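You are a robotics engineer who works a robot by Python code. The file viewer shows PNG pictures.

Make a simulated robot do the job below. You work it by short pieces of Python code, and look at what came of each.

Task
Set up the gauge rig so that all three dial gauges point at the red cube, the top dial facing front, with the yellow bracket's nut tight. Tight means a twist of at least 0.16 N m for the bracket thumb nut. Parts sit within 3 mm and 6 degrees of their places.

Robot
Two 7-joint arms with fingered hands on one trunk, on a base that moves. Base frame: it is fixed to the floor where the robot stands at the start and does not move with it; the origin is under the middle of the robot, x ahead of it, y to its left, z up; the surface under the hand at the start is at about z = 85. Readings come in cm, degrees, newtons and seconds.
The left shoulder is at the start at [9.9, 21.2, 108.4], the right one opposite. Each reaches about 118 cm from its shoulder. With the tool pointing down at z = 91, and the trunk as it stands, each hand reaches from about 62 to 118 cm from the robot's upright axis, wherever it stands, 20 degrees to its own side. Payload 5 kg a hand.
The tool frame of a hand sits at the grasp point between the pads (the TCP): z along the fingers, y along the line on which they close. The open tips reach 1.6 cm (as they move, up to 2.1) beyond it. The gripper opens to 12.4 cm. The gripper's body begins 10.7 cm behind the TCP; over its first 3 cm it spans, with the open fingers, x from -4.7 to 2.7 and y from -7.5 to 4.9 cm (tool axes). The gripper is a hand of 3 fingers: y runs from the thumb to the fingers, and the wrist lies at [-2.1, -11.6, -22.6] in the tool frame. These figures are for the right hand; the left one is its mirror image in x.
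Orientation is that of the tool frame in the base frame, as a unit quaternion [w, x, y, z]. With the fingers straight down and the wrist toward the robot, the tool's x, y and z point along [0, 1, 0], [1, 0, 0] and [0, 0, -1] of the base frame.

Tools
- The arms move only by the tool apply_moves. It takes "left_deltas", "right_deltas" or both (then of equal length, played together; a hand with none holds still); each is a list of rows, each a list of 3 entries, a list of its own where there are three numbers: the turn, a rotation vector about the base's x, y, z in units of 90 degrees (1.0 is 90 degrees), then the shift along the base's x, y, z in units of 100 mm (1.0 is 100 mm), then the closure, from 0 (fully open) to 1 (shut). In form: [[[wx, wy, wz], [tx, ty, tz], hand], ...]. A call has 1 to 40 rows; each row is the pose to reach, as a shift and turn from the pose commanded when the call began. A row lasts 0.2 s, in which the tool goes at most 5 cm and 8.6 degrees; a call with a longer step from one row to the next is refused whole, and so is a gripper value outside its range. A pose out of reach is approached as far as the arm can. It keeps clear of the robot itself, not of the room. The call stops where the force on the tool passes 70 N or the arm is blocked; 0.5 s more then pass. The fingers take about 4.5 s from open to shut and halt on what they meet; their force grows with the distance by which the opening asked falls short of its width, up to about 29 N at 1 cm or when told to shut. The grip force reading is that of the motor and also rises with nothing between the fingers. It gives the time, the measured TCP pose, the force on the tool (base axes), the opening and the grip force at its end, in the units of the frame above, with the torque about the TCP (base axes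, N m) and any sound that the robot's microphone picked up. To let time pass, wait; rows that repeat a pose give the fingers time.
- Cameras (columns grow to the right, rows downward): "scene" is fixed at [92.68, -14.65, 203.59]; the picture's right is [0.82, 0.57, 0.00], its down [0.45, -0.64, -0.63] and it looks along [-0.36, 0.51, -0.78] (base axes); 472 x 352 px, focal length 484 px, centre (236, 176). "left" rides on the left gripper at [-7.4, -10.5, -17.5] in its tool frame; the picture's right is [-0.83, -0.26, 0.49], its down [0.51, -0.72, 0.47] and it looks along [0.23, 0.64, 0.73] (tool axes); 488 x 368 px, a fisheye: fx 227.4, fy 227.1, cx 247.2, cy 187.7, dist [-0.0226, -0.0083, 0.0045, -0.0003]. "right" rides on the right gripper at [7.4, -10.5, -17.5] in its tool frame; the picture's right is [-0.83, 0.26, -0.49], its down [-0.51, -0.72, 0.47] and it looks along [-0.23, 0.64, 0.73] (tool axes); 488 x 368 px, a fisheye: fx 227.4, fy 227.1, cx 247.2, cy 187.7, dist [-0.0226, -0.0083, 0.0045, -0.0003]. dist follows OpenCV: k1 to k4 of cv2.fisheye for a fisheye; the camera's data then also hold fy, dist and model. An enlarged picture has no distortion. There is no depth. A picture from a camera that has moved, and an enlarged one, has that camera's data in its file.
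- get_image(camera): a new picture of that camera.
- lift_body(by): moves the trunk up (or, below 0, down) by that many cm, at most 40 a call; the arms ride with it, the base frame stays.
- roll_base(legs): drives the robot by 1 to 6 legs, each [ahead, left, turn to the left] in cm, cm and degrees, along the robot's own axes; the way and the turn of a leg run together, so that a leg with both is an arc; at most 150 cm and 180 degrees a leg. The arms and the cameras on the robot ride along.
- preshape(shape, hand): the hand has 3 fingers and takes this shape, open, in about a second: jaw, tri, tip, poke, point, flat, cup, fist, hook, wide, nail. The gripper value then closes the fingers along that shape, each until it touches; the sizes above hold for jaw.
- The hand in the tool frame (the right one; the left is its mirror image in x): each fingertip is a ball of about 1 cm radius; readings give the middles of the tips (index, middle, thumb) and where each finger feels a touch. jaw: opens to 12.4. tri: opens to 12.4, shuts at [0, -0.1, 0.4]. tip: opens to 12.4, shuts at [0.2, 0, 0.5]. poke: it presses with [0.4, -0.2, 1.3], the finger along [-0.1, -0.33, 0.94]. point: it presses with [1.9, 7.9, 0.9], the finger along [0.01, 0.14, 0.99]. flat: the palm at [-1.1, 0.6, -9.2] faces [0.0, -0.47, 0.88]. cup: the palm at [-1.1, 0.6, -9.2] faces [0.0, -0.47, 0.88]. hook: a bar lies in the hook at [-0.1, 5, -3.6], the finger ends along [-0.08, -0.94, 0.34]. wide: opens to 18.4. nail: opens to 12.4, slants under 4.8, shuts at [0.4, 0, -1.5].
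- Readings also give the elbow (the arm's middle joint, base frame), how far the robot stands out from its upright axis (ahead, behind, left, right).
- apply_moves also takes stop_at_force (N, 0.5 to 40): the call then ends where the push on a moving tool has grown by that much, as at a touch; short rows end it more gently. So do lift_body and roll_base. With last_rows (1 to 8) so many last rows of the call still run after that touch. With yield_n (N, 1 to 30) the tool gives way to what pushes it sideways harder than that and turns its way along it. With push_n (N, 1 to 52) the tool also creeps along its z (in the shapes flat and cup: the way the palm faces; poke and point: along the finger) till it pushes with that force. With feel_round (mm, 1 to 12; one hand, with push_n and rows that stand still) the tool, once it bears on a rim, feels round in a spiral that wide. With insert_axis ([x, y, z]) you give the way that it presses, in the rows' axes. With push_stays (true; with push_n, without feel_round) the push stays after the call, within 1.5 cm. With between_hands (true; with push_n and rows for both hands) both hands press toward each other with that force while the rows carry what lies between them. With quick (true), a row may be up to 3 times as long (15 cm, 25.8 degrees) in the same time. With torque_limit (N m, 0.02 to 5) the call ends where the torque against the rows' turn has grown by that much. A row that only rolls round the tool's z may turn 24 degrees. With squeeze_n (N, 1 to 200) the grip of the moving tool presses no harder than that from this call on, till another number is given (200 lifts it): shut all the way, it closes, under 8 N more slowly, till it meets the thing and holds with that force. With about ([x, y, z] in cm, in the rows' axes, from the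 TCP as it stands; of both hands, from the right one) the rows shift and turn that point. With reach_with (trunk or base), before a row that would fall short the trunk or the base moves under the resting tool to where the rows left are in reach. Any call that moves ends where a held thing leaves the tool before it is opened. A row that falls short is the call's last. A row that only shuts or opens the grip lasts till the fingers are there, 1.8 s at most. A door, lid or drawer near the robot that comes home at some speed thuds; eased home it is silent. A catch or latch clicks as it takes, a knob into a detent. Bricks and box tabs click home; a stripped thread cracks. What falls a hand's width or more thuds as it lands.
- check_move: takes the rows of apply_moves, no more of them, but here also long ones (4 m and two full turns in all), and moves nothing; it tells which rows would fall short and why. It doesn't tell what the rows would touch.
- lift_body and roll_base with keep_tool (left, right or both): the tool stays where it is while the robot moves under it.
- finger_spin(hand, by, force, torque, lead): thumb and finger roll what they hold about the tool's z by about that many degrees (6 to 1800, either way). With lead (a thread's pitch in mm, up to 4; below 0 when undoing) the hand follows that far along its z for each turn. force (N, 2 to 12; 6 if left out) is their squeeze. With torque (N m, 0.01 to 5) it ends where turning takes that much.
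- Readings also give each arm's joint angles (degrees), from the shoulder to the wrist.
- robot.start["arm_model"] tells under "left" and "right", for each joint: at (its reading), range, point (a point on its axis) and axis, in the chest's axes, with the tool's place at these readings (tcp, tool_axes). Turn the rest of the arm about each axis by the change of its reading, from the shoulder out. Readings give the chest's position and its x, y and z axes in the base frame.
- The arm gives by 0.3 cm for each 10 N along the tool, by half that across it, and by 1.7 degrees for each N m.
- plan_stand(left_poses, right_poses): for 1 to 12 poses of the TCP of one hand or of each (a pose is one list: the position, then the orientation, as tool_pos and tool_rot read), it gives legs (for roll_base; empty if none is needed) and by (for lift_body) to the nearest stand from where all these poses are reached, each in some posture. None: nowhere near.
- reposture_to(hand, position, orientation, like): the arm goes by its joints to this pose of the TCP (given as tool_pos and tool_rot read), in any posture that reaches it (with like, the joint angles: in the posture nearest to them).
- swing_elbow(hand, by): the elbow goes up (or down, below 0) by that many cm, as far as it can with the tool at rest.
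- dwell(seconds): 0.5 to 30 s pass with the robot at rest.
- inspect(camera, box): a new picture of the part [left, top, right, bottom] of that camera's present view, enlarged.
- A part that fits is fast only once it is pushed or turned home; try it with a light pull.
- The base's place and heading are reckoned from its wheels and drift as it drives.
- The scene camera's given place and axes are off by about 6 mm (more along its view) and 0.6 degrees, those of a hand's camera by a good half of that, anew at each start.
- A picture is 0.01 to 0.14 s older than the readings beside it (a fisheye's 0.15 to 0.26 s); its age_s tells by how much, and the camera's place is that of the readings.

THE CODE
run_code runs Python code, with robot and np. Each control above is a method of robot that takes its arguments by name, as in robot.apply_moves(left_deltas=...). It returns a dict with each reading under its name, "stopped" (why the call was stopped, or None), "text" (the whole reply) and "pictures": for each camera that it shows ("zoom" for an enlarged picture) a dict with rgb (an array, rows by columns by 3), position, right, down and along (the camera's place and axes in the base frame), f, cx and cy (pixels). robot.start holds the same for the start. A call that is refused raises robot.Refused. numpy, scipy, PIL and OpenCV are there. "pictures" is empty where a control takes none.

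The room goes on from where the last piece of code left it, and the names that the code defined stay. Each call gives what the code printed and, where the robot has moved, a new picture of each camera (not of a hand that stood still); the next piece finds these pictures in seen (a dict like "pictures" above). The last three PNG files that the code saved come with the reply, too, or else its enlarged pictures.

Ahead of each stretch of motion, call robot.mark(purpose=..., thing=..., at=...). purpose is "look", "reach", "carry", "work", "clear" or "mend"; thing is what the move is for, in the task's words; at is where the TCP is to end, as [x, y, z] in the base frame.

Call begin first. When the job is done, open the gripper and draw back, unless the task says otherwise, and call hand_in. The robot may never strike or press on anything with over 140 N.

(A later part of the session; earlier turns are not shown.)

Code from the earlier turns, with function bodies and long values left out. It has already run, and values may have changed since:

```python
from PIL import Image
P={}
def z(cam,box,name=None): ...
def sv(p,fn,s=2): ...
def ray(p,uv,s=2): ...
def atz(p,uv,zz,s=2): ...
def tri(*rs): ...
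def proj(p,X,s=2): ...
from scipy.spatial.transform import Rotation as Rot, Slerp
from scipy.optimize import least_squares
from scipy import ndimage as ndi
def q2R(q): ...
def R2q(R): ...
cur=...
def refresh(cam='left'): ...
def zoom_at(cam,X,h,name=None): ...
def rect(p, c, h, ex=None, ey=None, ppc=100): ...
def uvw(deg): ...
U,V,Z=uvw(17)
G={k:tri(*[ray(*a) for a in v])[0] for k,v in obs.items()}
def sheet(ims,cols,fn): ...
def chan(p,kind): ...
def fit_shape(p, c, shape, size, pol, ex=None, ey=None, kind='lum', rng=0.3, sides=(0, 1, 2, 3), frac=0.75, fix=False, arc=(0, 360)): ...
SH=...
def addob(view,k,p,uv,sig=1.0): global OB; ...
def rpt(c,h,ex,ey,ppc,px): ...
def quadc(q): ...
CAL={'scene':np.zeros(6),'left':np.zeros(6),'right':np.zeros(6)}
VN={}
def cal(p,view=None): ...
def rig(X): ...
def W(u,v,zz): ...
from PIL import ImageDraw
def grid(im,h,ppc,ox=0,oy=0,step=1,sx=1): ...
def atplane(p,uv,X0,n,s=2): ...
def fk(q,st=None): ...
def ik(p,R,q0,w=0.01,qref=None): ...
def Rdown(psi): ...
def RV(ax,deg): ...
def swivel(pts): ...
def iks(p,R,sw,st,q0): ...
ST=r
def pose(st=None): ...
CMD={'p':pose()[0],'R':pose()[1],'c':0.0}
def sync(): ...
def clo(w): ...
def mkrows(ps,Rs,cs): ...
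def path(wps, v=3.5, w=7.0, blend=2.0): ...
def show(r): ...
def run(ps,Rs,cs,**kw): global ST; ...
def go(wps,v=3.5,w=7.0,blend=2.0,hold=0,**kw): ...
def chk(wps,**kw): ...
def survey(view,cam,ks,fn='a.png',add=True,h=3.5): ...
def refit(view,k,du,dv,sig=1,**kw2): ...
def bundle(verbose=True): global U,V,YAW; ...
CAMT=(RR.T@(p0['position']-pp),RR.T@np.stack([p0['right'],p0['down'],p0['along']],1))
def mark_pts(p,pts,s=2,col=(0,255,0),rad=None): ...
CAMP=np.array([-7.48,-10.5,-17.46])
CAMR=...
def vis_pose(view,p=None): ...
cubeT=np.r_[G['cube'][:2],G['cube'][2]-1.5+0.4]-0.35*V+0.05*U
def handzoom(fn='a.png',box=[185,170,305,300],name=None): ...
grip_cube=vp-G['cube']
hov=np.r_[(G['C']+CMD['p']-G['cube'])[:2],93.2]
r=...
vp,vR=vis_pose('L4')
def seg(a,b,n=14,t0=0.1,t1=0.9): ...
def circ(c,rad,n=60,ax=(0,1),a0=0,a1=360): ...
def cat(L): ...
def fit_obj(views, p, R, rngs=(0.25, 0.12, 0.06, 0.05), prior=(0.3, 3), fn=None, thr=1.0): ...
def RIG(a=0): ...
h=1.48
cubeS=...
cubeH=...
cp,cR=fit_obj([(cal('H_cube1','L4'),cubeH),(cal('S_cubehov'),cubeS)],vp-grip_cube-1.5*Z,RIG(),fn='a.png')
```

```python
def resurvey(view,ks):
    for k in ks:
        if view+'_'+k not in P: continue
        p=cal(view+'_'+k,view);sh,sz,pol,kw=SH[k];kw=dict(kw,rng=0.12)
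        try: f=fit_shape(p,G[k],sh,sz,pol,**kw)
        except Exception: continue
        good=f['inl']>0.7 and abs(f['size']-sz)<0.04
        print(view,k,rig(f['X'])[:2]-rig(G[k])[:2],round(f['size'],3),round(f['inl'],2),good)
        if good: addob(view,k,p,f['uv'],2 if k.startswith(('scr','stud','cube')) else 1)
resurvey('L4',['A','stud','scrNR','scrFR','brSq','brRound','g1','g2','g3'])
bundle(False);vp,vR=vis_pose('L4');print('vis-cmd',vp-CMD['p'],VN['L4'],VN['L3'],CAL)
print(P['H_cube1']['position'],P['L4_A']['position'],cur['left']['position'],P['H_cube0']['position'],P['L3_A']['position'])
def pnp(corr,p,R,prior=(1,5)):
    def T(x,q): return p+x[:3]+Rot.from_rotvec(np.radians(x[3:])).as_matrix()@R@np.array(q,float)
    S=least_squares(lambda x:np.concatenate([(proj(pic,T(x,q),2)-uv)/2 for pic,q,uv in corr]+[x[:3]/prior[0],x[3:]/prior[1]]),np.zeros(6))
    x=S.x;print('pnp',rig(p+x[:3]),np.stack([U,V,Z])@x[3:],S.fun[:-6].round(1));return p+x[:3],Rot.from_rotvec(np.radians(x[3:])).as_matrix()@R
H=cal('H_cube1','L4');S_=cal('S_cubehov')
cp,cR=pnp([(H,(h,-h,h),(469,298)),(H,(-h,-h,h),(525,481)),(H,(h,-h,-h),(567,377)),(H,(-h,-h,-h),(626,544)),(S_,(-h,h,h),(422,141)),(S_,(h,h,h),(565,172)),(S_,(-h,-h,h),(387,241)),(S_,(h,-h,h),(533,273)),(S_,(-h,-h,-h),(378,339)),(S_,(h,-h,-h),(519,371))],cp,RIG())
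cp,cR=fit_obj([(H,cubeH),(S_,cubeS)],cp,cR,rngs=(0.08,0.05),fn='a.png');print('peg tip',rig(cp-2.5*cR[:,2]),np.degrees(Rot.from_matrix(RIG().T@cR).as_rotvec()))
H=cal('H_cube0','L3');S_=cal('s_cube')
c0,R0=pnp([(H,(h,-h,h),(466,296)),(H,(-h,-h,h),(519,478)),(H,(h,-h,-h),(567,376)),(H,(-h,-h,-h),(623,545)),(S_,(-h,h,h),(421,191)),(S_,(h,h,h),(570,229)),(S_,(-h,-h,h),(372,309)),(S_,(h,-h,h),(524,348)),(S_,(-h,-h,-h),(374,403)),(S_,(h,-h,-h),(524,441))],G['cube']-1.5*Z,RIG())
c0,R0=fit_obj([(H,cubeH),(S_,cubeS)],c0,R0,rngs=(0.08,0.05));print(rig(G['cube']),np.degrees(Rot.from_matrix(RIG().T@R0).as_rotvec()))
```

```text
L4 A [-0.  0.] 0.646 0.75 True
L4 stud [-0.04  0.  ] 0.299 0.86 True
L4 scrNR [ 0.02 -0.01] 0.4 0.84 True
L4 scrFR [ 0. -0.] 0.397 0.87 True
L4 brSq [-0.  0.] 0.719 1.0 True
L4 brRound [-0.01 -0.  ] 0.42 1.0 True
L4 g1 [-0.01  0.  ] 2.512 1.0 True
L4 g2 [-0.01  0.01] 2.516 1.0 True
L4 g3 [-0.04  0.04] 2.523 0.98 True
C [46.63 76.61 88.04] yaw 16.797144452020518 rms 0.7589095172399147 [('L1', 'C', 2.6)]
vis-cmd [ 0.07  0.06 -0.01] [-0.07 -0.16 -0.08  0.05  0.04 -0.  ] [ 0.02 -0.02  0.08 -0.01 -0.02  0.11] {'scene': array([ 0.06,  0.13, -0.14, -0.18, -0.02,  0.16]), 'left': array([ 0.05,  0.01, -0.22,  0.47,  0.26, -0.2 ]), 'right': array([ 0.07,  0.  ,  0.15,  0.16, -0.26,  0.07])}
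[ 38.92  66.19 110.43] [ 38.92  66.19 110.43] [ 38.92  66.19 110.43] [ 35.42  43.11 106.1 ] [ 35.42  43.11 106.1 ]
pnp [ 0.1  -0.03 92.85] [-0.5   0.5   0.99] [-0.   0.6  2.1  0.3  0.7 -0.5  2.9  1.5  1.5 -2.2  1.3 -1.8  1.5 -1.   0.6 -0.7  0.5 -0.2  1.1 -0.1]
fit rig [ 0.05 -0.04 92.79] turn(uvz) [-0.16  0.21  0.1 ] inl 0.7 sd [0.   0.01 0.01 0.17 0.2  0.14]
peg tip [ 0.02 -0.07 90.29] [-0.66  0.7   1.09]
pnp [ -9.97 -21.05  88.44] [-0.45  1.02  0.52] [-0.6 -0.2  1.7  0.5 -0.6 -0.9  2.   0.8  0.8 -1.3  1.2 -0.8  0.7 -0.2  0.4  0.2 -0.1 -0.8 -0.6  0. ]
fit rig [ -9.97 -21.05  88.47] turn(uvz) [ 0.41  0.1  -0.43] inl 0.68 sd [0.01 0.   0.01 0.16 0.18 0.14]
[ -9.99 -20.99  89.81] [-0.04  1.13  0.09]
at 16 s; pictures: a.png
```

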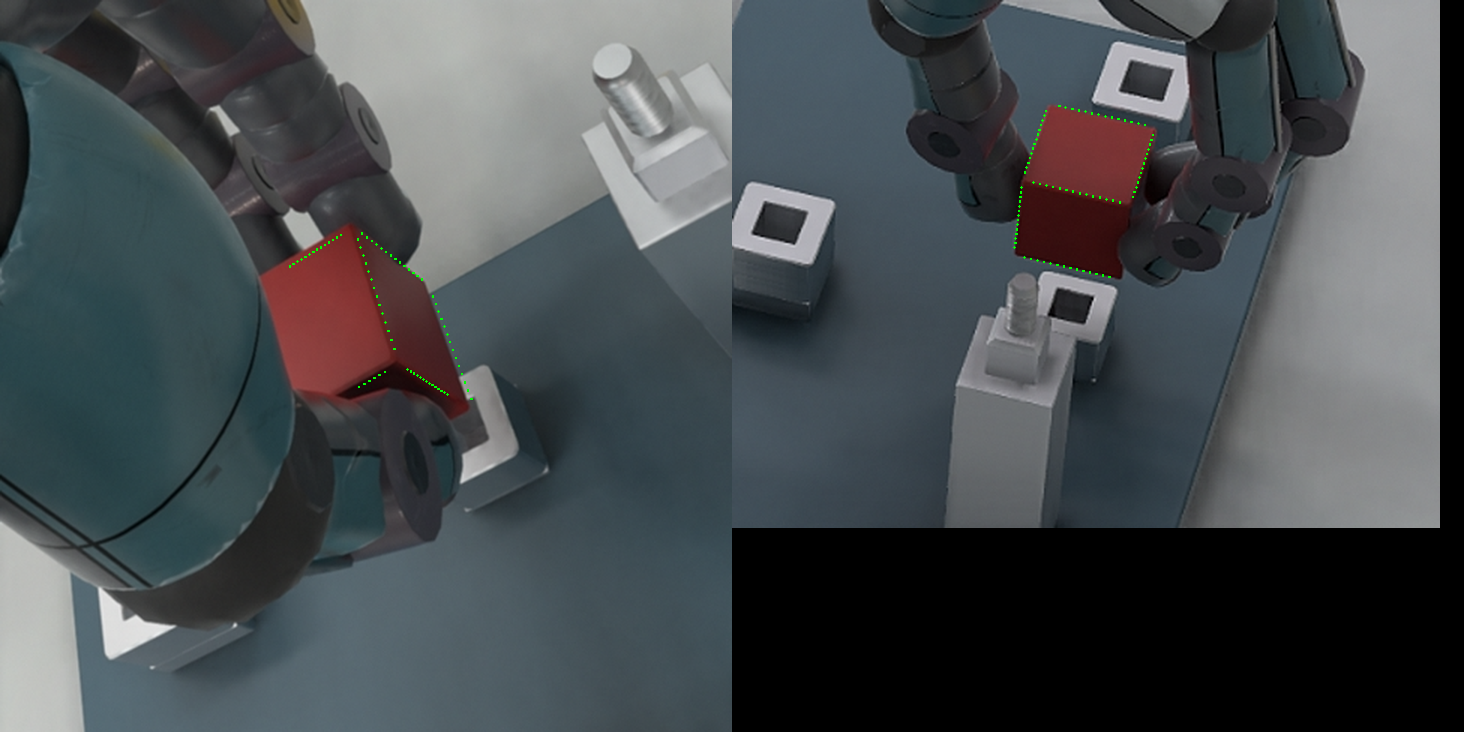

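```python
def resync():
    # after a stop the aim is where the hand stands
    CMD['p']=np.r_[CMD['p'][:2],pose()[0][2]]
p_before=pose()[0]
r=go([(CMD['p']-0.04*U+0.03*V-1.2*Z,RV(Z,-0.8)@CMD['R'],None),(CMD['p']-0.04*U+0.03*V-3.5*Z,None,None)],v=0.3,blend=1,stop_at_force=5)
resync();print('went down',p_before[2]-pose()[0][2])
sv(zoom_at('scene',CMD['p']-1*Z,6,'S_cubein'),'a.png')
```

```text
t 18.7 stop None | rig [ 0.2  -0.36 89.92] err [ 0.09 -0.05  0.22] [ 0.09 -0.07  0.3 ]
 F(uvz) [-0.63 -0.02  2.  ] T [-0.05 -0.05  0.01] open 2.79 gf 16.6 tips [[-0.82, 2.19, 0.46], [1.53, 2.29, 0.38], [-0.08, -2.25, 0.26]]
 q [3.2, 43.4, 44.5, 100.7, 51.4, -75.0, -7.3] elbow [-52.99  -5.85  98.12] chest [3.28, -0.04, 131.21]
 > left_touch: [[-0.81, 1.56, 0.36], [1.58, 1.51, 0.41], [-0.04, -1.47, 0.29]]
 > left joints allow a turn about the tool's z of: [180.0, -240.0]
went down 3.1299999999999955
at 19 s; pictures: scene, left, a.png
```

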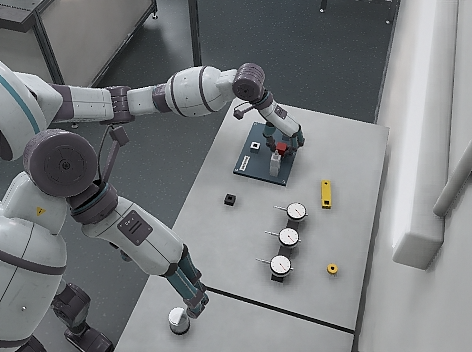

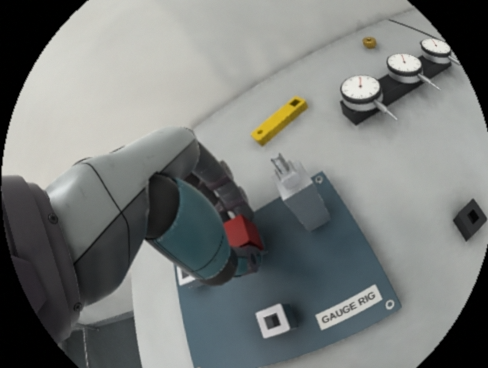

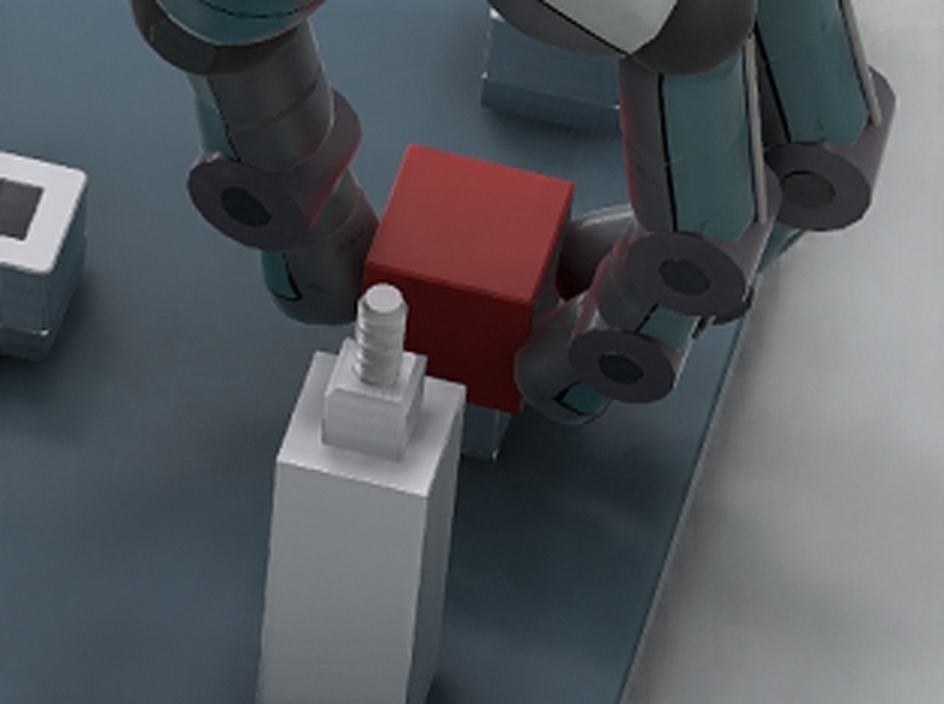

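```python
CMD['p'][2]=89.7
robot.mark(purpose='work',thing='red cube',at=[float(x) for x in CMD['p']])
def still(n,c=None,**kw): return run([CMD['p'].copy()]*n,[CMD['R']]*n,[CMD['c'] if c is None else c]*n,**kw)
r=still(5,push_n=9)
S_=cal(zoom_at('scene',CMD['p']-1*Z,6,'S_cubein2'))
f=fit_shape(S_,W(0,0,91.1),'sq',1.48,0,kind='R',rng=0.25);print(rig(f['X']),f)
o,d=ray(S_,f['uv'],1);print('top centre if on the axis',rig(o+d*((G['C']-o)@V)/(d@V)))
```

```text
t 19.9 stop None | rig [ 0.18 -0.39 89.88] err [ 0.08 -0.08  0.18] [ 0.27 -0.21  0.3 ]
 F(uvz) [-0.54  1.31  7.3 ] T [ 0.02 -0.02  0.  ] open 2.86 gf 16.2 tips [[-0.82, 2.19, 0.46], [1.53, 2.29, 0.38], [-0.08, -2.25, 0.26]]
 q [3.3, 43.3, 44.4, 100.6, 51.3, -74.8, -7.4] elbow [-52.99  -5.85  98.12] chest [3.36, -0.0, 131.26]
 > left_mean force: [-0.37, 0.45, 6.9]
 > left_touch: [[-0.78, 1.49, 0.33], [1.61, 1.42, 0.38], [-0.06, -1.46, 0.37]]
 > left joints allow a turn about the tool's z of: [180.0, -240.0]
[ 0.01 -0.07 91.1 ] {'X': array([46.65, 76.55, 91.1 ]), 'size': np.float64(1.4959050381178516), 'ang': np.float64(-0.10246531048632544), 'inl': 0.8125, 'uv': array([239.11, 105.48])}
top centre if on the axis [ 0.   -0.   91.03]
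at 20 s; pictures: scene, 129_zoom.png
```

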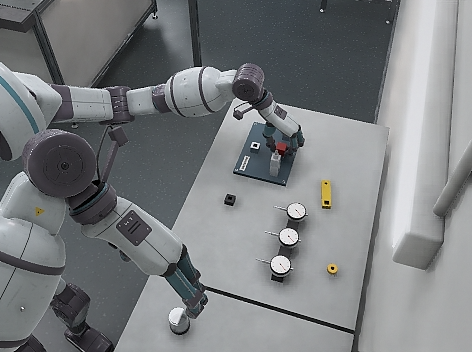

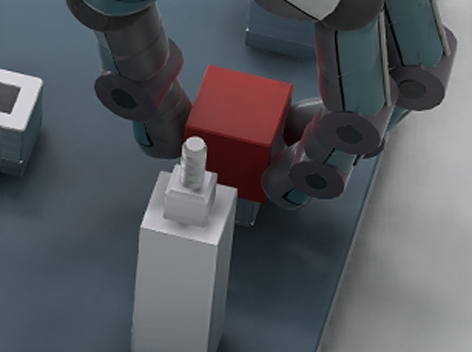

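```python
def L(x): return [round(float(a),1) for a in x]
CMD['p'][2]=89.6
def gauge_tcp(c,R,zz): return np.r_[c[:2],zz]-0.36*R[:,0]-0.05*R[:,1]
Rg=Rdown(-55);gt=gauge_tcp(G['g3'],Rg,G['g3'][2]-0.95)
robot.mark(purpose='clear',thing='red cube',at=L(CMD['p']+4*Z))
r=still(1,clo(4.4))
robot.mark(purpose='reach',thing='dial gauge for the left socket',at=L(gt))
wp=[(CMD['p']+11.5*Z,None,clo(6)),(gt+11*Z,Rg,clo(7.4)),(gt+4.2*Z,None,None)]
r=go(wp)
def locate(view,ks,fn=None):
    survey(view,'left',ks,fn,h=3.3);bundle(False);resurvey(view,ks);bundle(False)
    vp,vR=vis_pose(view);print('vis-cmd',vp-CMD['p'],'vis-read',vp-pose()[0],'rot',np.degrees(Rot.from_matrix(vR@CMD['R'].T).as_rotvec()));return vp,vR
vp,vR=locate('L5',['A','stud','scrNR','scrFR','brSq','brRound','g1','g2','g3'],'b.png')
handzoom('a.png',[150,130,340,330])
```

```text
t 22.2 stop None | rig [ 0.23 -0.38 89.92] err [ 0.13 -0.06  0.32] [ 0.09 -0.07  0.3 ]
 F(uvz) [0.36 0.52 0.  ] T [-0.   -0.01  0.  ] open 4.56 gf 0.1 tips [[-0.79, 3.06, 0.46], [1.61, 3.05, 0.37], [0.1, -3.32, 0.33]]
 q [3.3, 43.4, 44.4, 100.6, 51.3, -75.0, -7.2] elbow [-52.52  -5.95  98.36] chest [3.36, 0.1, 131.2]
 > left_mean force: [-0.05, -0.05, 0.41]
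 > left joints allow a turn about the tool's z of: [180.0, -240.0]
t 26.4 stop None | rig [  9.82 -39.28  92.29] err [ 0.14 -0.06 -0.25] [-0.41  0.06  0.41]
 F(uvz) [0.62 0.33 0.6 ] T [0. 0. 0.] open 7.17 gf 0.1 tips [[-0.79, 4.49, 0.51], [1.56, 4.64, 0.38], [0.02, -4.75, 0.21]]
 q [37.3, 48.9, -4.6, 101.5, 68.1, -76.7, -24.3] elbow [-33.08 -10.59 101.56] chest [3.37, 0.09, 131.19]
 > left joints allow a turn about the tool's z of: [160.0, -270.0]
L5 g2 d [0.09 0.1 ] 2.497 0.0 1.0 True
L5 g3 d [0.1  0.16] 2.495 0.0 0.79 True
C [46.76 76.59 87.99] yaw 16.81339190782976 rms 0.7545789958731024 [('L1', 'C', 2.5)]
L5 g2 [-0. -0.] 2.513 1.0 True
L5 g3 [0. 0.] 2.511 0.79 True
C [46.76 76.59 87.99] yaw 16.813448186477462 rms 0.7546558235152266 [('L1', 'C', 2.5)]
vis-cmd [ 0.2  -0.08 -0.15] vis-read [ 0.06 -0.03  0.1 ] rot [-0.18 -0.09  0.34]
at 26 s; pictures: scene, left, b.png, a.png
```

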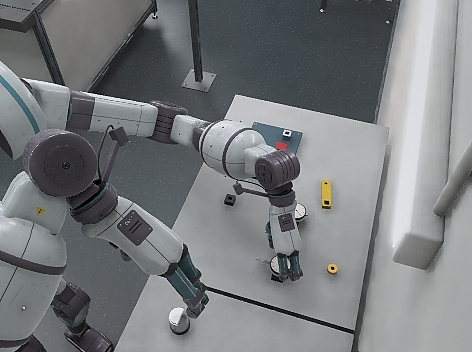

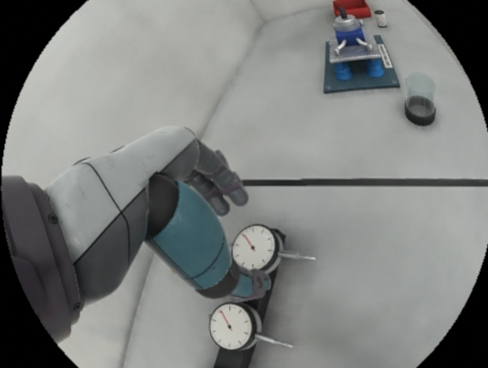

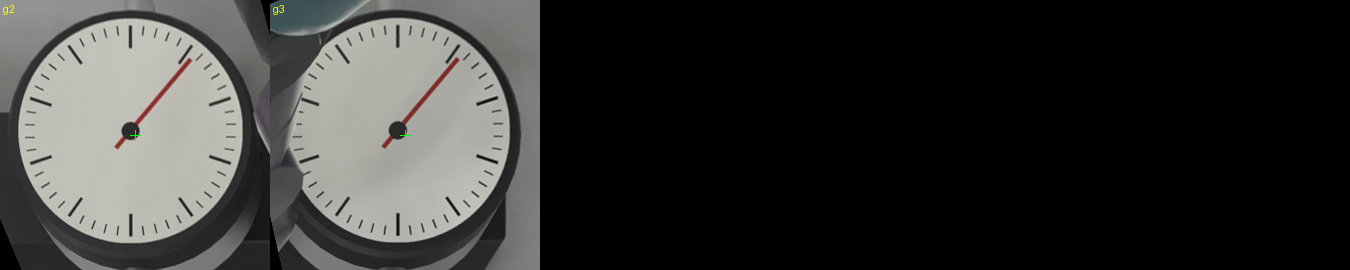

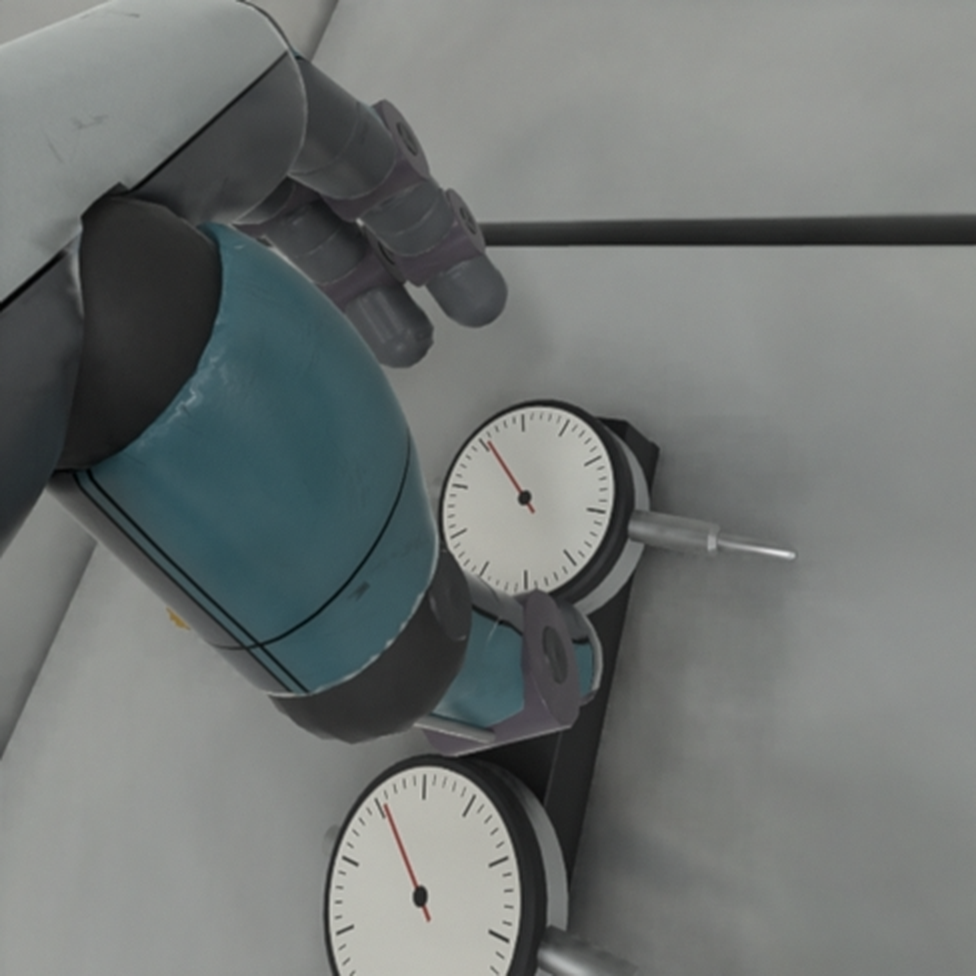

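```python
CMD['p'],CMD['R']=vp.copy(),vR.copy()
Rg=Rdown(-55);gt=gauge_tcp(G['g3'],Rg,G['g3'][2]-0.97)
r=go([(gt,Rg,None)],v=1.2,blend=1.5,stop_at_force=8)
if r['stopped'] is None:
    r=run([CMD['p']]*3,[CMD['R']]*3,[clo(5.9),1.0,1.0],squeeze_n=18)
handzoom('a.png',[185,170,335,300],'H_g0');sv(zoom_at('scene',CMD['p'],7),'b.png')
```

```text
t 28.5 stop None | rig [  9.64 -39.1   88.23] err [-0.09  0.06 -0.04] [-0.31  0.11 -0.22]
 F(uvz) [ 0.77 -0.55  0.2 ] T [ 0.03 -0.01 -0.01] open 7.17 gf 0.0 tips [[-0.79, 4.49, 0.51], [1.56, 4.64, 0.38], [0.02, -4.75, 0.21]]
 q [35.2, 47.7, -5.3, 99.5, 67.3, -73.8, -27.2] elbow [-34.33 -10.78  99.92] chest [3.36, 0.11, 131.19]
 > left joints allow a turn about the tool's z of: [160.0, -270.0]
t 30.8 stop None | rig [  9.59 -39.25  88.28] err [-0.09 -0.1   0.01] [-0.2   0.16 -0.37]
 F(uvz) [-0.79 -1.22  1.2 ] T [-0.11 -0.03 -0.04] open 4.75 gf 17.6 tips [[-0.86, 3.35, 0.48], [1.65, 3.42, 0.49], [-0.07, -3.28, 0.33]]
 q [35.4, 47.8, -5.5, 99.6, 67.2, -74.0, -27.0] elbow [-34.29 -10.8  100.  ] chest [3.36, 0.06, 131.2]
 > left_mean force: [0.29, -0.78, 0.16]
 > left_touch: [[-0.63, 2.66, 0.7], [1.52, 2.87, 0.52], [0.05, -2.62, 0.26]]
 > left joints allow a turn about the tool's z of: [160.0, -270.0]
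at 31 s; pictures: scene, left, a.png, b.png
```

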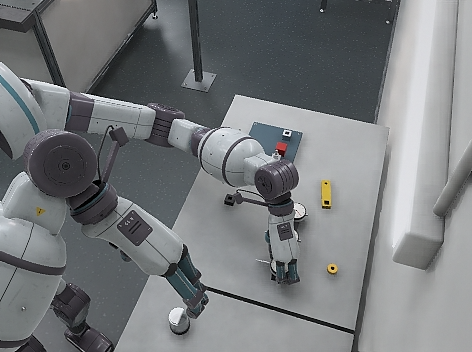

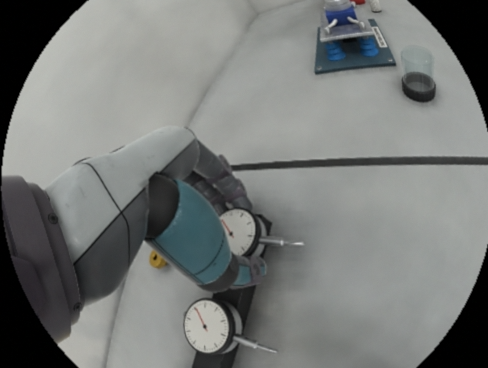

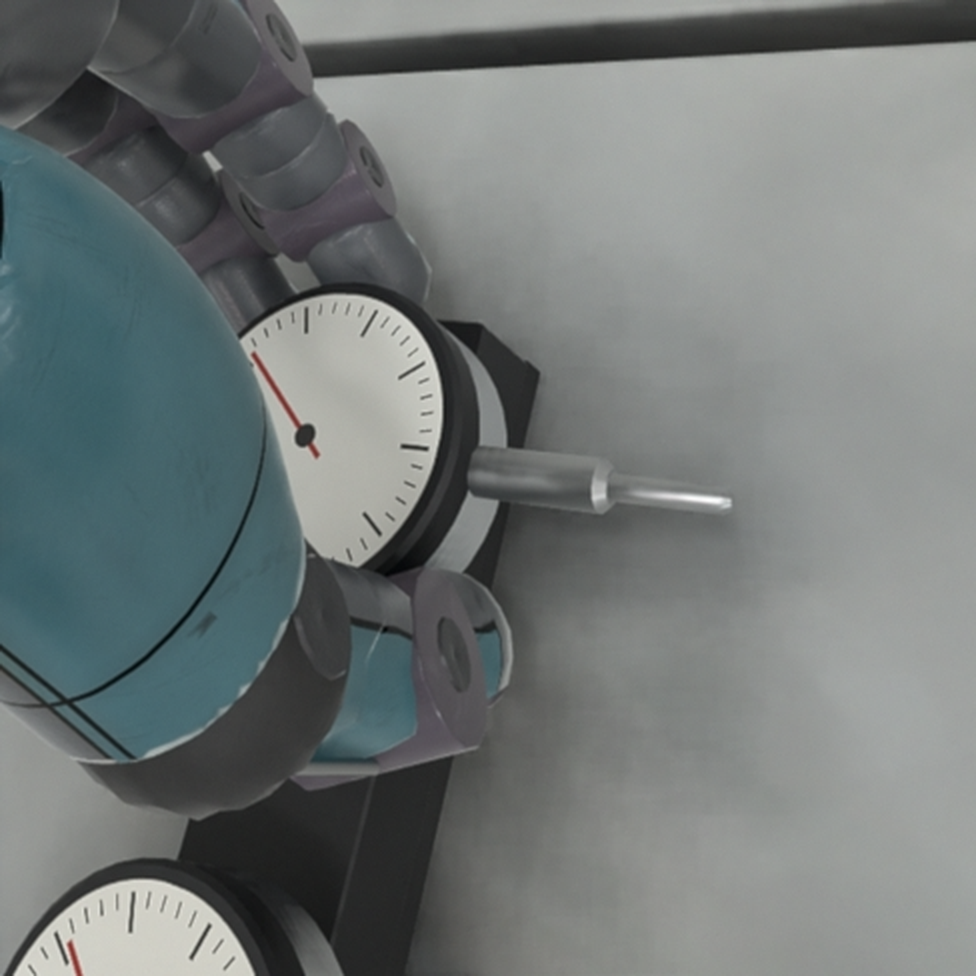

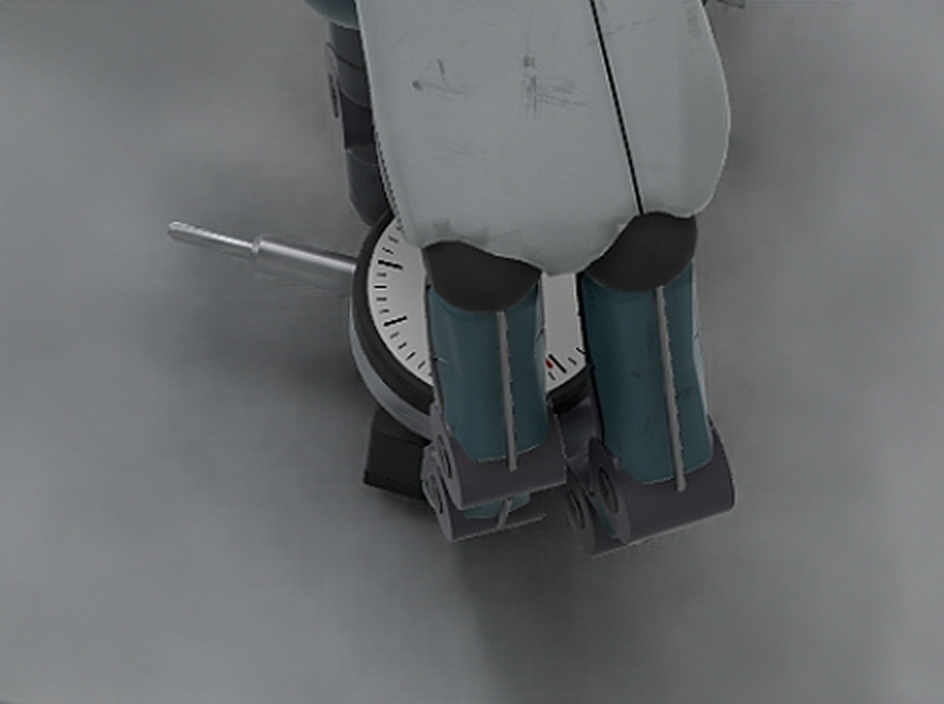

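```python
vp,vR=locate('L6',['g2'])
GP=vR.T@(G['g3']-vp);GR=vR.T@RIG()     # gauge (dial centre) in the tool frame
print(GP)
RB=RV(Z,90)@CMD['R'];hov=np.r_[(G['B']-RB@GP)[:2],93.3]
robot.mark(purpose='carry',thing='dial gauge for the left socket',at=L(hov-3.2*Z))
r=go([(CMD['p']+2.8*Z,None,None)],v=0.8,blend=1,stop_at_force=20)
if r['stopped'] is None and abs(r['left_opening']-4.75)<0.3:
    r=go([(W(10,-32,99),RV(Z,15)@CMD['R'],None),(W(7,0,101),RV(Z,75)@CMD['R'],None),(hov+6*Z,RB,None),(hov,None,None)],v=3.2)
    vp,vR=locate('L7',['A','stud','scrNR','scrFR','scrNL','brSq','brRound','g1','g2'])
    handzoom('a.png',[185,170,335,300],'H_g1');sv(zoom_at('scene',CMD['p']-2*Z-1*V,7,'S_g1'),'b.png')
    sv(zoom_at('scene',G['g3']-2*Z,4,'S_slot'),'c.png',1.5)
```

```text
L6 g2 d [-0.1  -0.01] 2.502 0.0 1.0 True
C [46.74 76.61 87.99] yaw 16.808351095465344 rms 0.7501803634138716 [('L1', 'C', 2.5)]
L6 g2 [0. 0.] 2.508 1.0 True
C [46.74 76.61 87.99] yaw 16.808364369470176 rms 0.7501793694100509 [('L1', 'C', 2.5)]
vis-cmd [-0.05 -0.05 -0.01] vis-read [ 0.04  0.05 -0.02] rot [-0.08  0.11 -0.27]
[ 0.43  0.02 -0.98]
t 32.5 stop None | rig [  9.58 -39.12  90.99] err [-0.16  0.04 -0.08] [ 0.11  0.31 -0.22]
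 F(uvz) [ 0.45 -0.24 -0.2 ] T [ 0.02  0.02 -0.01] open 4.69 gf 17.7 tips [[-0.95, 3.19, 0.46], [1.65, 3.42, 0.49], [-0.01, -3.45, 0.25]]
 q [36.8, 48.9, -5.2, 100.9, 68.0, -76.0, -25.3] elbow [-33.66 -10.22 101.01] chest [3.37, 0.11, 131.19]
 > left_touch: [[-0.61, 2.59, 0.55], [1.57, 2.71, 0.5], [0.13, -2.64, 0.22]]
 > left joints allow a turn about the tool's z of: [160.0, -270.0]
t 37.1 stop None | rig [-0.02  8.   93.12] err [-0.22 -0.14 -0.18] [ 0.   -0.   -0.24]
 F(uvz) [-1.06  0.63 -1.6 ] T [-0.04 -0.01  0.03] open 4.62 gf 17.3 tips [[-0.95, 3.19, 0.46], [1.65, 3.42, 0.49], [-0.01, -3.45, 0.25]]
 q [4.9, 45.9, 45.8, 99.6, 31.8, -81.2, 25.0] elbow [-51.28  -4.74  99.6 ] chest [3.45, -0.0, 131.18]
 > left_touch: [[-0.55, 2.49, 0.45], [1.44, 2.9, 0.55], [0.19, -2.53, 0.29]]
 > left joints allow a turn about the tool's z of: [200.0, -60.0]
L7 A d [0.01 0.07] 0.66 0.05 1.0 True
L7 stud d [-0.02  0.05] 0.301 0.0 0.82 True
L7 scrFR d [-0.11  0.06] 0.458 0.0 0.4 False
L7 scrNL d [0.07 0.07] 0.399 0.0 0.92 True
L7 brSq d [-0.09 -0.01] 0.719 -0.06 1.0 True
L7 brRound d [-0.06 -0.01] 0.421 0.0 1.0 True
C [46.71 76.63 88.  ] yaw 16.81988216635126 rms 0.7374678793589361 [('L1', 'C', 2.6)]
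L7 A [-0. -0.] 0.661 1.0 True
L7 stud [0. 0.] 0.302 0.81 True
L7 scrFR [-0.07  0.03] 0.462 0.41 False
L7 scrNL [ 0.01 -0.  ] 0.4 0.92 True
L7 brSq [-0.01 -0.  ] 0.72 1.0 True
L7 brRound [-0.  0.] 0.422 1.0 True
C [46.71 76.63 88.  ] yaw 16.81972427887023 rms 0.7374855959747928 [('L1', 'C', 2.6)]
vis-cmd [-0.26 -0.02 -0.15] vis-read [-0.04  0.11  0.03] rot [-0.01 -0.02 -0.09]
at 37 s; pictures: scene, left, a.png, b.png, c.png
```

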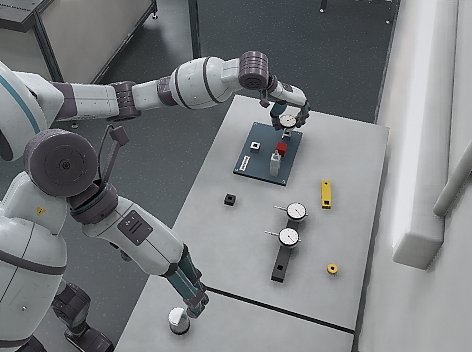

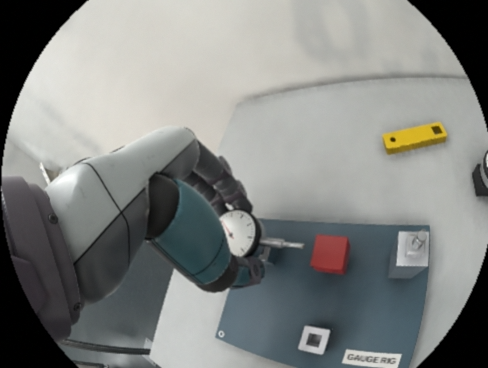

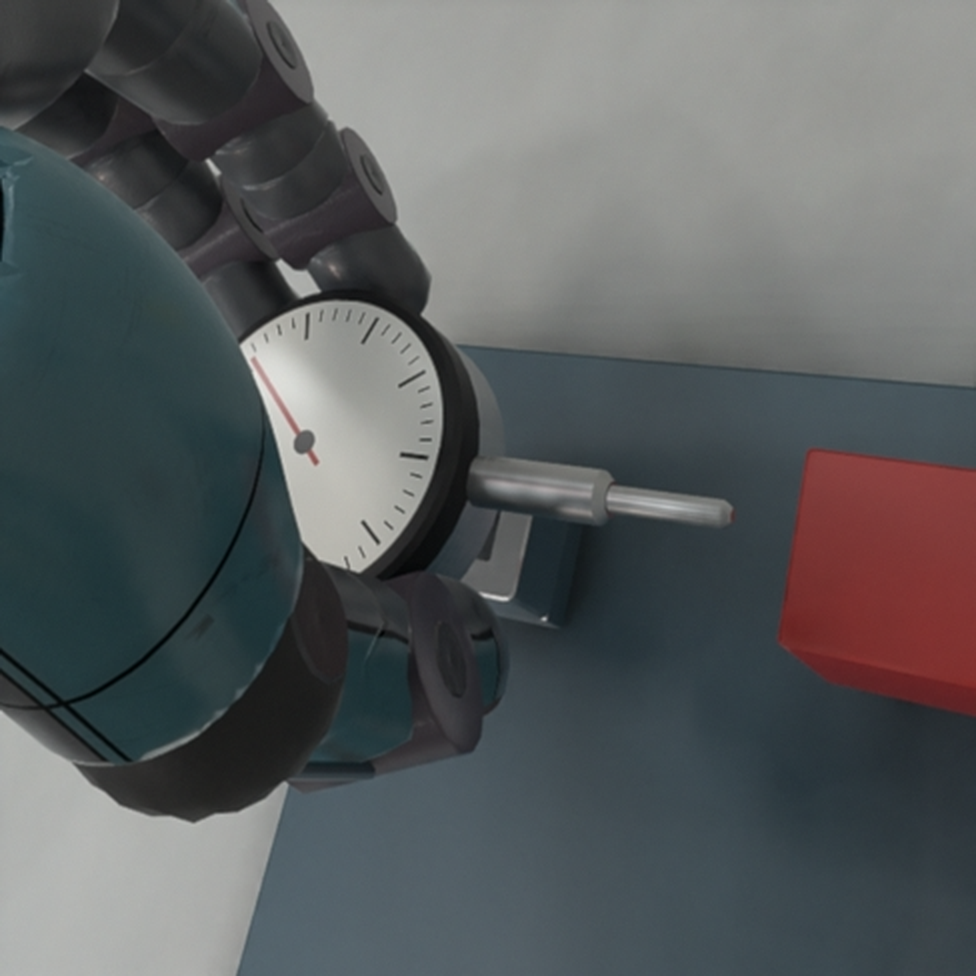

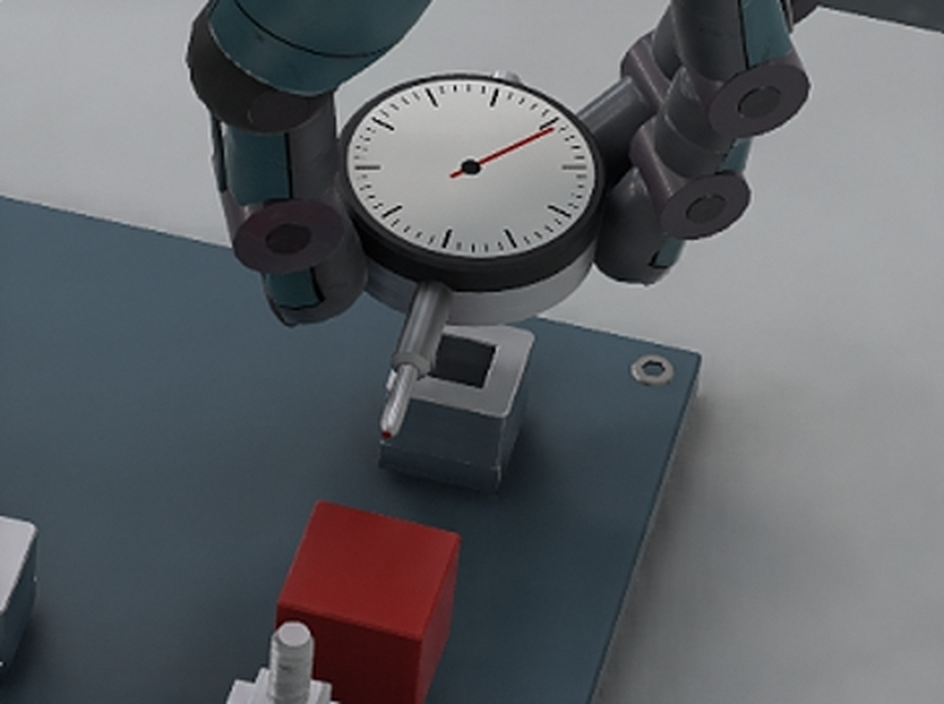

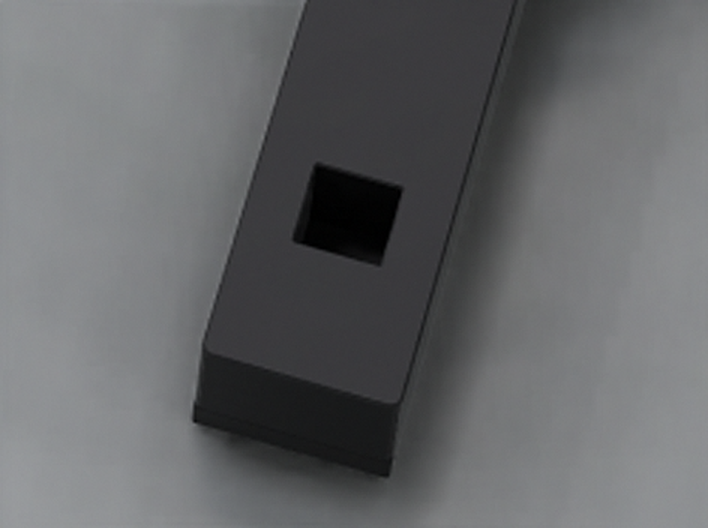

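```python
def sil(pic,p,R,a,b,rad,n=14):
    a,b=np.array(a,float),np.array(b,float);c=R.T@(pic['position']-p);t=(b-a)/np.linalg.norm(b-a)
    m=np.cross(t,c-a);m/=np.linalg.norm(m);return [seg(a+rad*m,b+rad*m,n),seg(a-rad*m,b-rad*m,n)]
ZS=-0.97
def gmodel(pic,p,R,a0=0,a1=360,stem=True,hub=True):
    Ls=[circ((0,0,0),2.51,int((a1-a0)/4),a0=a0,a1=a1)]
    if hub: Ls.append(circ((0,0,0.02),0.2,16))
    if stem: Ls+=sil(pic,p,R,(-5.1,0,ZS),(-6.6,0,ZS),0.2)+sil(pic,p,R,(-3.1,0,ZS),(-4.8,0,ZS),0.4)
    return cat(Ls)
gp,gR=vp+vR@GP,vR@GR;print(rig(gp))
H=cal('H_g1','L7');S_=cal('S_g1')
gp,gR=pnp([(H,(0,0,0.02),(304,441)),(H,(-6.8,0,ZS),(732,516)),(S_,(0,0,0.02),(470.5,167)),(S_,(-6.8,0,ZS),(386.5,435))],gp,gR,(0.3,1))
gp,gR=fit_obj([(H,gmodel(H,gp,gR,-50-180+0,-50)),(S_,gmodel(S_,gp,gR))],gp,gR,rngs=(0.08,0.05,0.04),fn='a.png')
print('tilt',np.stack([U,V,Z])@np.degrees(Rot.from_matrix(gR@RIG(90).T).as_rotvec()),'peg tip',rig(gp-3.6*gR[:,2]))
p=cal('S_slot');c=quadc([(316,163),(404,186),(381,266),(293,241)])
o,d=ray(p,c,1.5);print('slot centre if under dial',rig(o+d*((G['g3']-o)@V)/(d@V)),rig(G['g3']))
for uv in [(316,163),(404,186),(381,266),(293,241),(202,349),(400,406)]: print(rig(atz(p,uv,87.2,1.5)))
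for uv in [(193,421),(390,477)]: print(rig(atz(p,uv,85,1.5)))
```

```text
[-0.23  8.46 94.13]
pnp [-0.25  8.56 94.09] [ 0.18 -0.05  0.33] [ 0.6  0.7  0.5  0.7  1.  -0.8  0.9 -0.7]
fit rig [-0.26  8.53 94.11] turn(uvz) [-0.94  1.01  0.26] inl 0.72 sd [0.   0.01 0.01 0.11 0.19 0.05]
tilt [-0.64  1.    0.76] peg tip [-0.32  8.49 90.51]
slot centre if under dial [ 10.04 -39.02  87.43] [ 10.03 -39.02  89.24]
[  9.32 -38.19  87.2 ]
[ 10.74 -38.16  87.2 ]
[ 10.75 -39.62  87.2 ]
[  9.33 -39.62  87.2 ]
[  8.46 -41.85  87.2 ]
[ 11.62 -41.85  87.2 ]
[  8.47 -41.97  85.  ]
[ 11.66 -41.96  85.  ]
at 37 s; pictures: a.png
```

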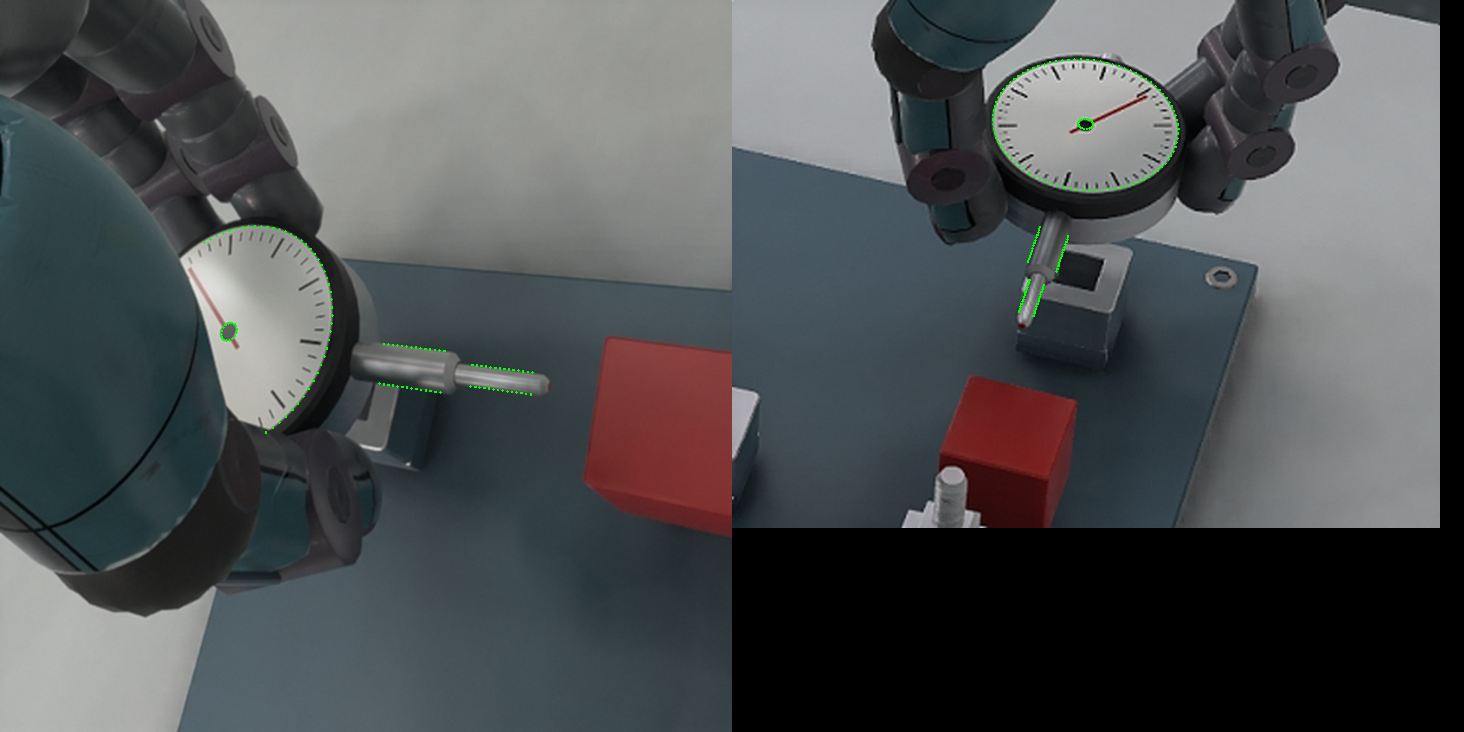

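```python
def align(op,oR,tip,target_xy,Rt,k=1.0):
    # tool pose that puts the object's point `tip` over target_xy and turns the object toward Rt
    w=Rot.from_matrix(Rt@oR.T).as_rotvec();w[:2]*=k;dR=Rot.from_rotvec(w).as_matrix()
    X=op+oR@np.array(tip);Xn=np.r_[target_xy[:2],X[2]]
    return Xn+dR@(CMD['p']-X),dR@CMD['R']
CMD['p'],CMD['R']=vp.copy(),vR.copy()
p1,R1=align(gp,gR,(0,0,-3.0),G['B'],RIG(90),0.7);print(p1-CMD['p'],rig(G['B']))
drop=gp[2]-(G['B'][2]+1.83);z0=pose()[0][2]
r=go([(p1-1.0*Z,R1,None),(p1-(drop+0.1)*Z,None,None)],v=0.3,blend=1,stop_at_force=5)
print('planned',drop,'went',z0-pose()[0][2])
sv(zoom_at('scene',G['B']+1*Z-2*V,7,'S_g2'),'a.png')
```

```text
[0.29 0.   0.  ] [ 0.    8.43 88.58]
t 40.2 stop None | rig [ 0.42  7.89 89.51] err [ 0.17 -0.08  0.16] [-0.05  0.12 -0.22]
 F(uvz) [-0.29  0.09  0.3 ] T [-0.02 -0.    0.  ] open 4.64 gf 17.9 tips [[-0.95, 3.19, 0.46], [1.65, 3.42, 0.49], [-0.01, -3.45, 0.25]]
 q [4.8, 43.9, 44.1, 98.0, 30.4, -76.8, 24.0] elbow [-51.84  -5.93  98.33] chest [3.47, -0.03, 131.18]
 > left_touch: [[-0.61, 2.48, 0.5], [1.43, 2.69, 0.53], [0.04, -2.65, 0.32]]
 > left joints allow a turn about the tool's z of: [190.0, -200.0]
planned 3.7025981792667295 went 3.6099999999999994
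at 40 s; pictures: scene, left, a.png
```

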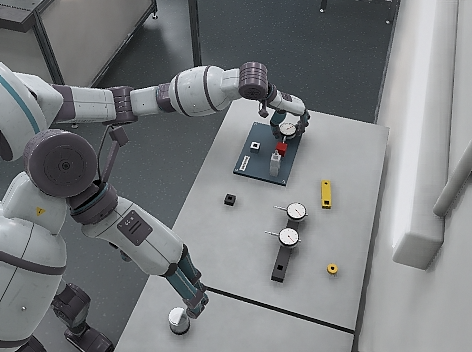

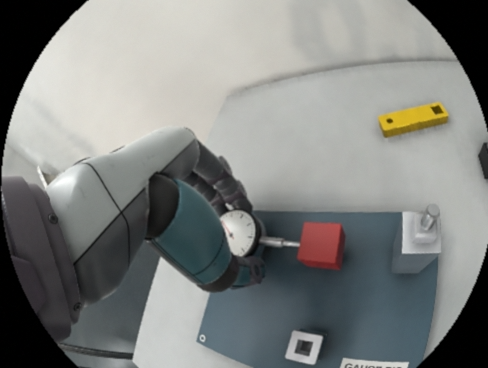

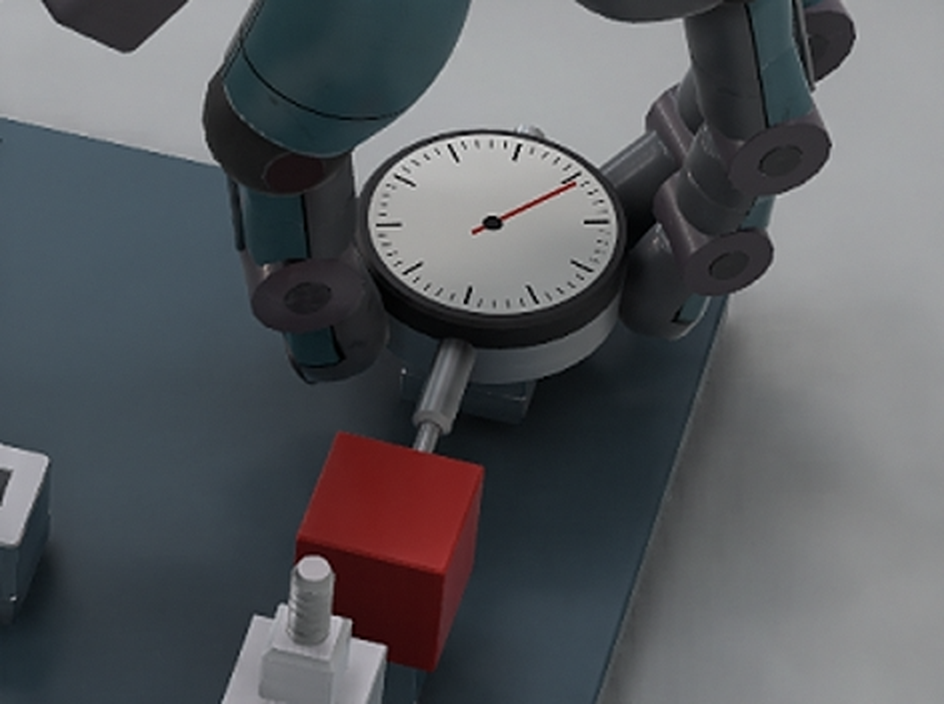

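```python
robot.mark(purpose='work',thing='dial gauge for the left socket',at=L(CMD['p']))
r=still(5,push_n=9)
def dial_check(k):
    S_=cal(zoom_at('scene',G[k]+1.8*Z,5))
    f=fit_shape(S_,G[k]+1.83*Z,'ci',2.5,1,rng=0.25)
    o,d=ray(S_,f['uv'],1);print('dial',rig(f['X']),f['inl'],'if on the axis',rig(o+d*((G[k]-o)@V)/(d@V)),'wanted',rig(G[k]+1.83*Z))
dial_check('B')
for psi in (-125,-115,-100):
    q=np.array(ST['left_joint angles'])
    for n,p,R in [('mid',W(8,-15,100),Rdown(-45)),('g2h',W(10,-30,97),Rdown(psi)),('g2',W(10,-30,88.3),Rdown(psi)),('mid',W(0,-15,101),Rdown(-30)),('Ah',W(-8.4,0,100),Rdown(psi+180)),('A',W(-8.4,0,89.5),Rdown(psi+180))]:
        q,e=iks(p,R,45,ST,q);print(psi,n,q.round(0),round(e,2),rig(fk(q)[2][3]).round(0))
```

```text
t 41.4 stop None | rig [ 0.46  7.9  89.45] err [ 0.21 -0.06  0.1 ] [ 0.06  0.08 -0.22]
 F(uvz) [-0.48  0.14  8.5 ] T [-0.01  0.03  0.02] open 4.64 gf 18.2 tips [[-0.95, 3.19, 0.46], [1.65, 3.42, 0.49], [-0.01, -3.45, 0.25]]
 q [4.8, 43.8, 44.0, 97.8, 30.2, -76.5, 24.0] elbow [-51.75  -5.76  98.39] chest [3.4, -0.15, 131.2]
 > left_mean force: [0.23, -0.83, 6.34]
 > left_touch: [[-0.63, 2.54, 0.49], [1.35, 2.74, 0.47], [0.12, -2.56, 0.4]]
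 > left joints allow a turn about the tool's z of: [190.0, -200.0]
dial [ 0.02  8.47 90.41] 1.0 if on the axis [ 0.04  8.43 90.46] wanted [ 0.    8.43 90.41]
-125 mid [ 25.  54.  25.  94.  75. -87. -35.] 0.0 [-39.  -5. 104.]
-125 g2h [  59.   48.  -12.   75.   87. -118.  -95.] 0.0 [-24. -14. 107.]
-125 g2 [  54.   45.  -11.   71.   82. -114. -102.] 0.0 [-25. -16. 104.]
-125 mid [ 10.  50.  39. 111.  68. -87. -17.] 0.0 [-47.  -4. 102.]
-125 Ah [  -0.   44.   48.  121.   23. -104.   51.] 0.0 [-54.  -5.  99.]
-125 A [ -2.  37.  43. 117.  16. -93.  50.] 0.0 [-58.  -9.  95.]
-115 mid [ 25.  54.  25.  94.  75. -87. -35.] 0.0 [-39.  -5. 104.]
-115 g2h [  56.   49.   -9.   77.   88. -113.  -87.] 0.0 [-25. -13. 107.]
-115 g2 [  51.   46.   -9.   74.   83. -109.  -93.] 0.0 [-26. -15. 103.]
-115 mid [ 10.  50.  39. 111.  68. -87. -17.] 0.0 [-47.  -4. 102.]
-115 Ah [   2.   45.   45.  120.   19. -109.   59.] 0.0 [-53.  -5.  99.]
-115 A [  0.  38.  40. 116.  12. -99.  60.] 0.0 [-56.  -8.  96.]
-100 mid [ 25.  54.  25.  94.  75. -87. -35.] 0.0 [-39.  -5. 104.]
-100 g2h [  51.   50.   -5.   82.   87. -105.  -74.] 0.0 [-27. -12. 106.]
-100 g2 [  46.   46.   -4.   78.   83. -101.  -80.] 0.0 [-29. -13. 102.]
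-100 mid [ 10.  50.  39. 111.  68. -87. -17.] 0.0 [-47.  -4. 102.]
-100 Ah [   6.   47.   40.  118.   14. -118.   71.] 0.0 [-50.  -5. 100.]
-100 A [   4.   40.   36.  115.    8. -108.   73.] 0.0 [-54.  -8.  96.]
at 41 s; pictures: scene, 162_zoom.png
```

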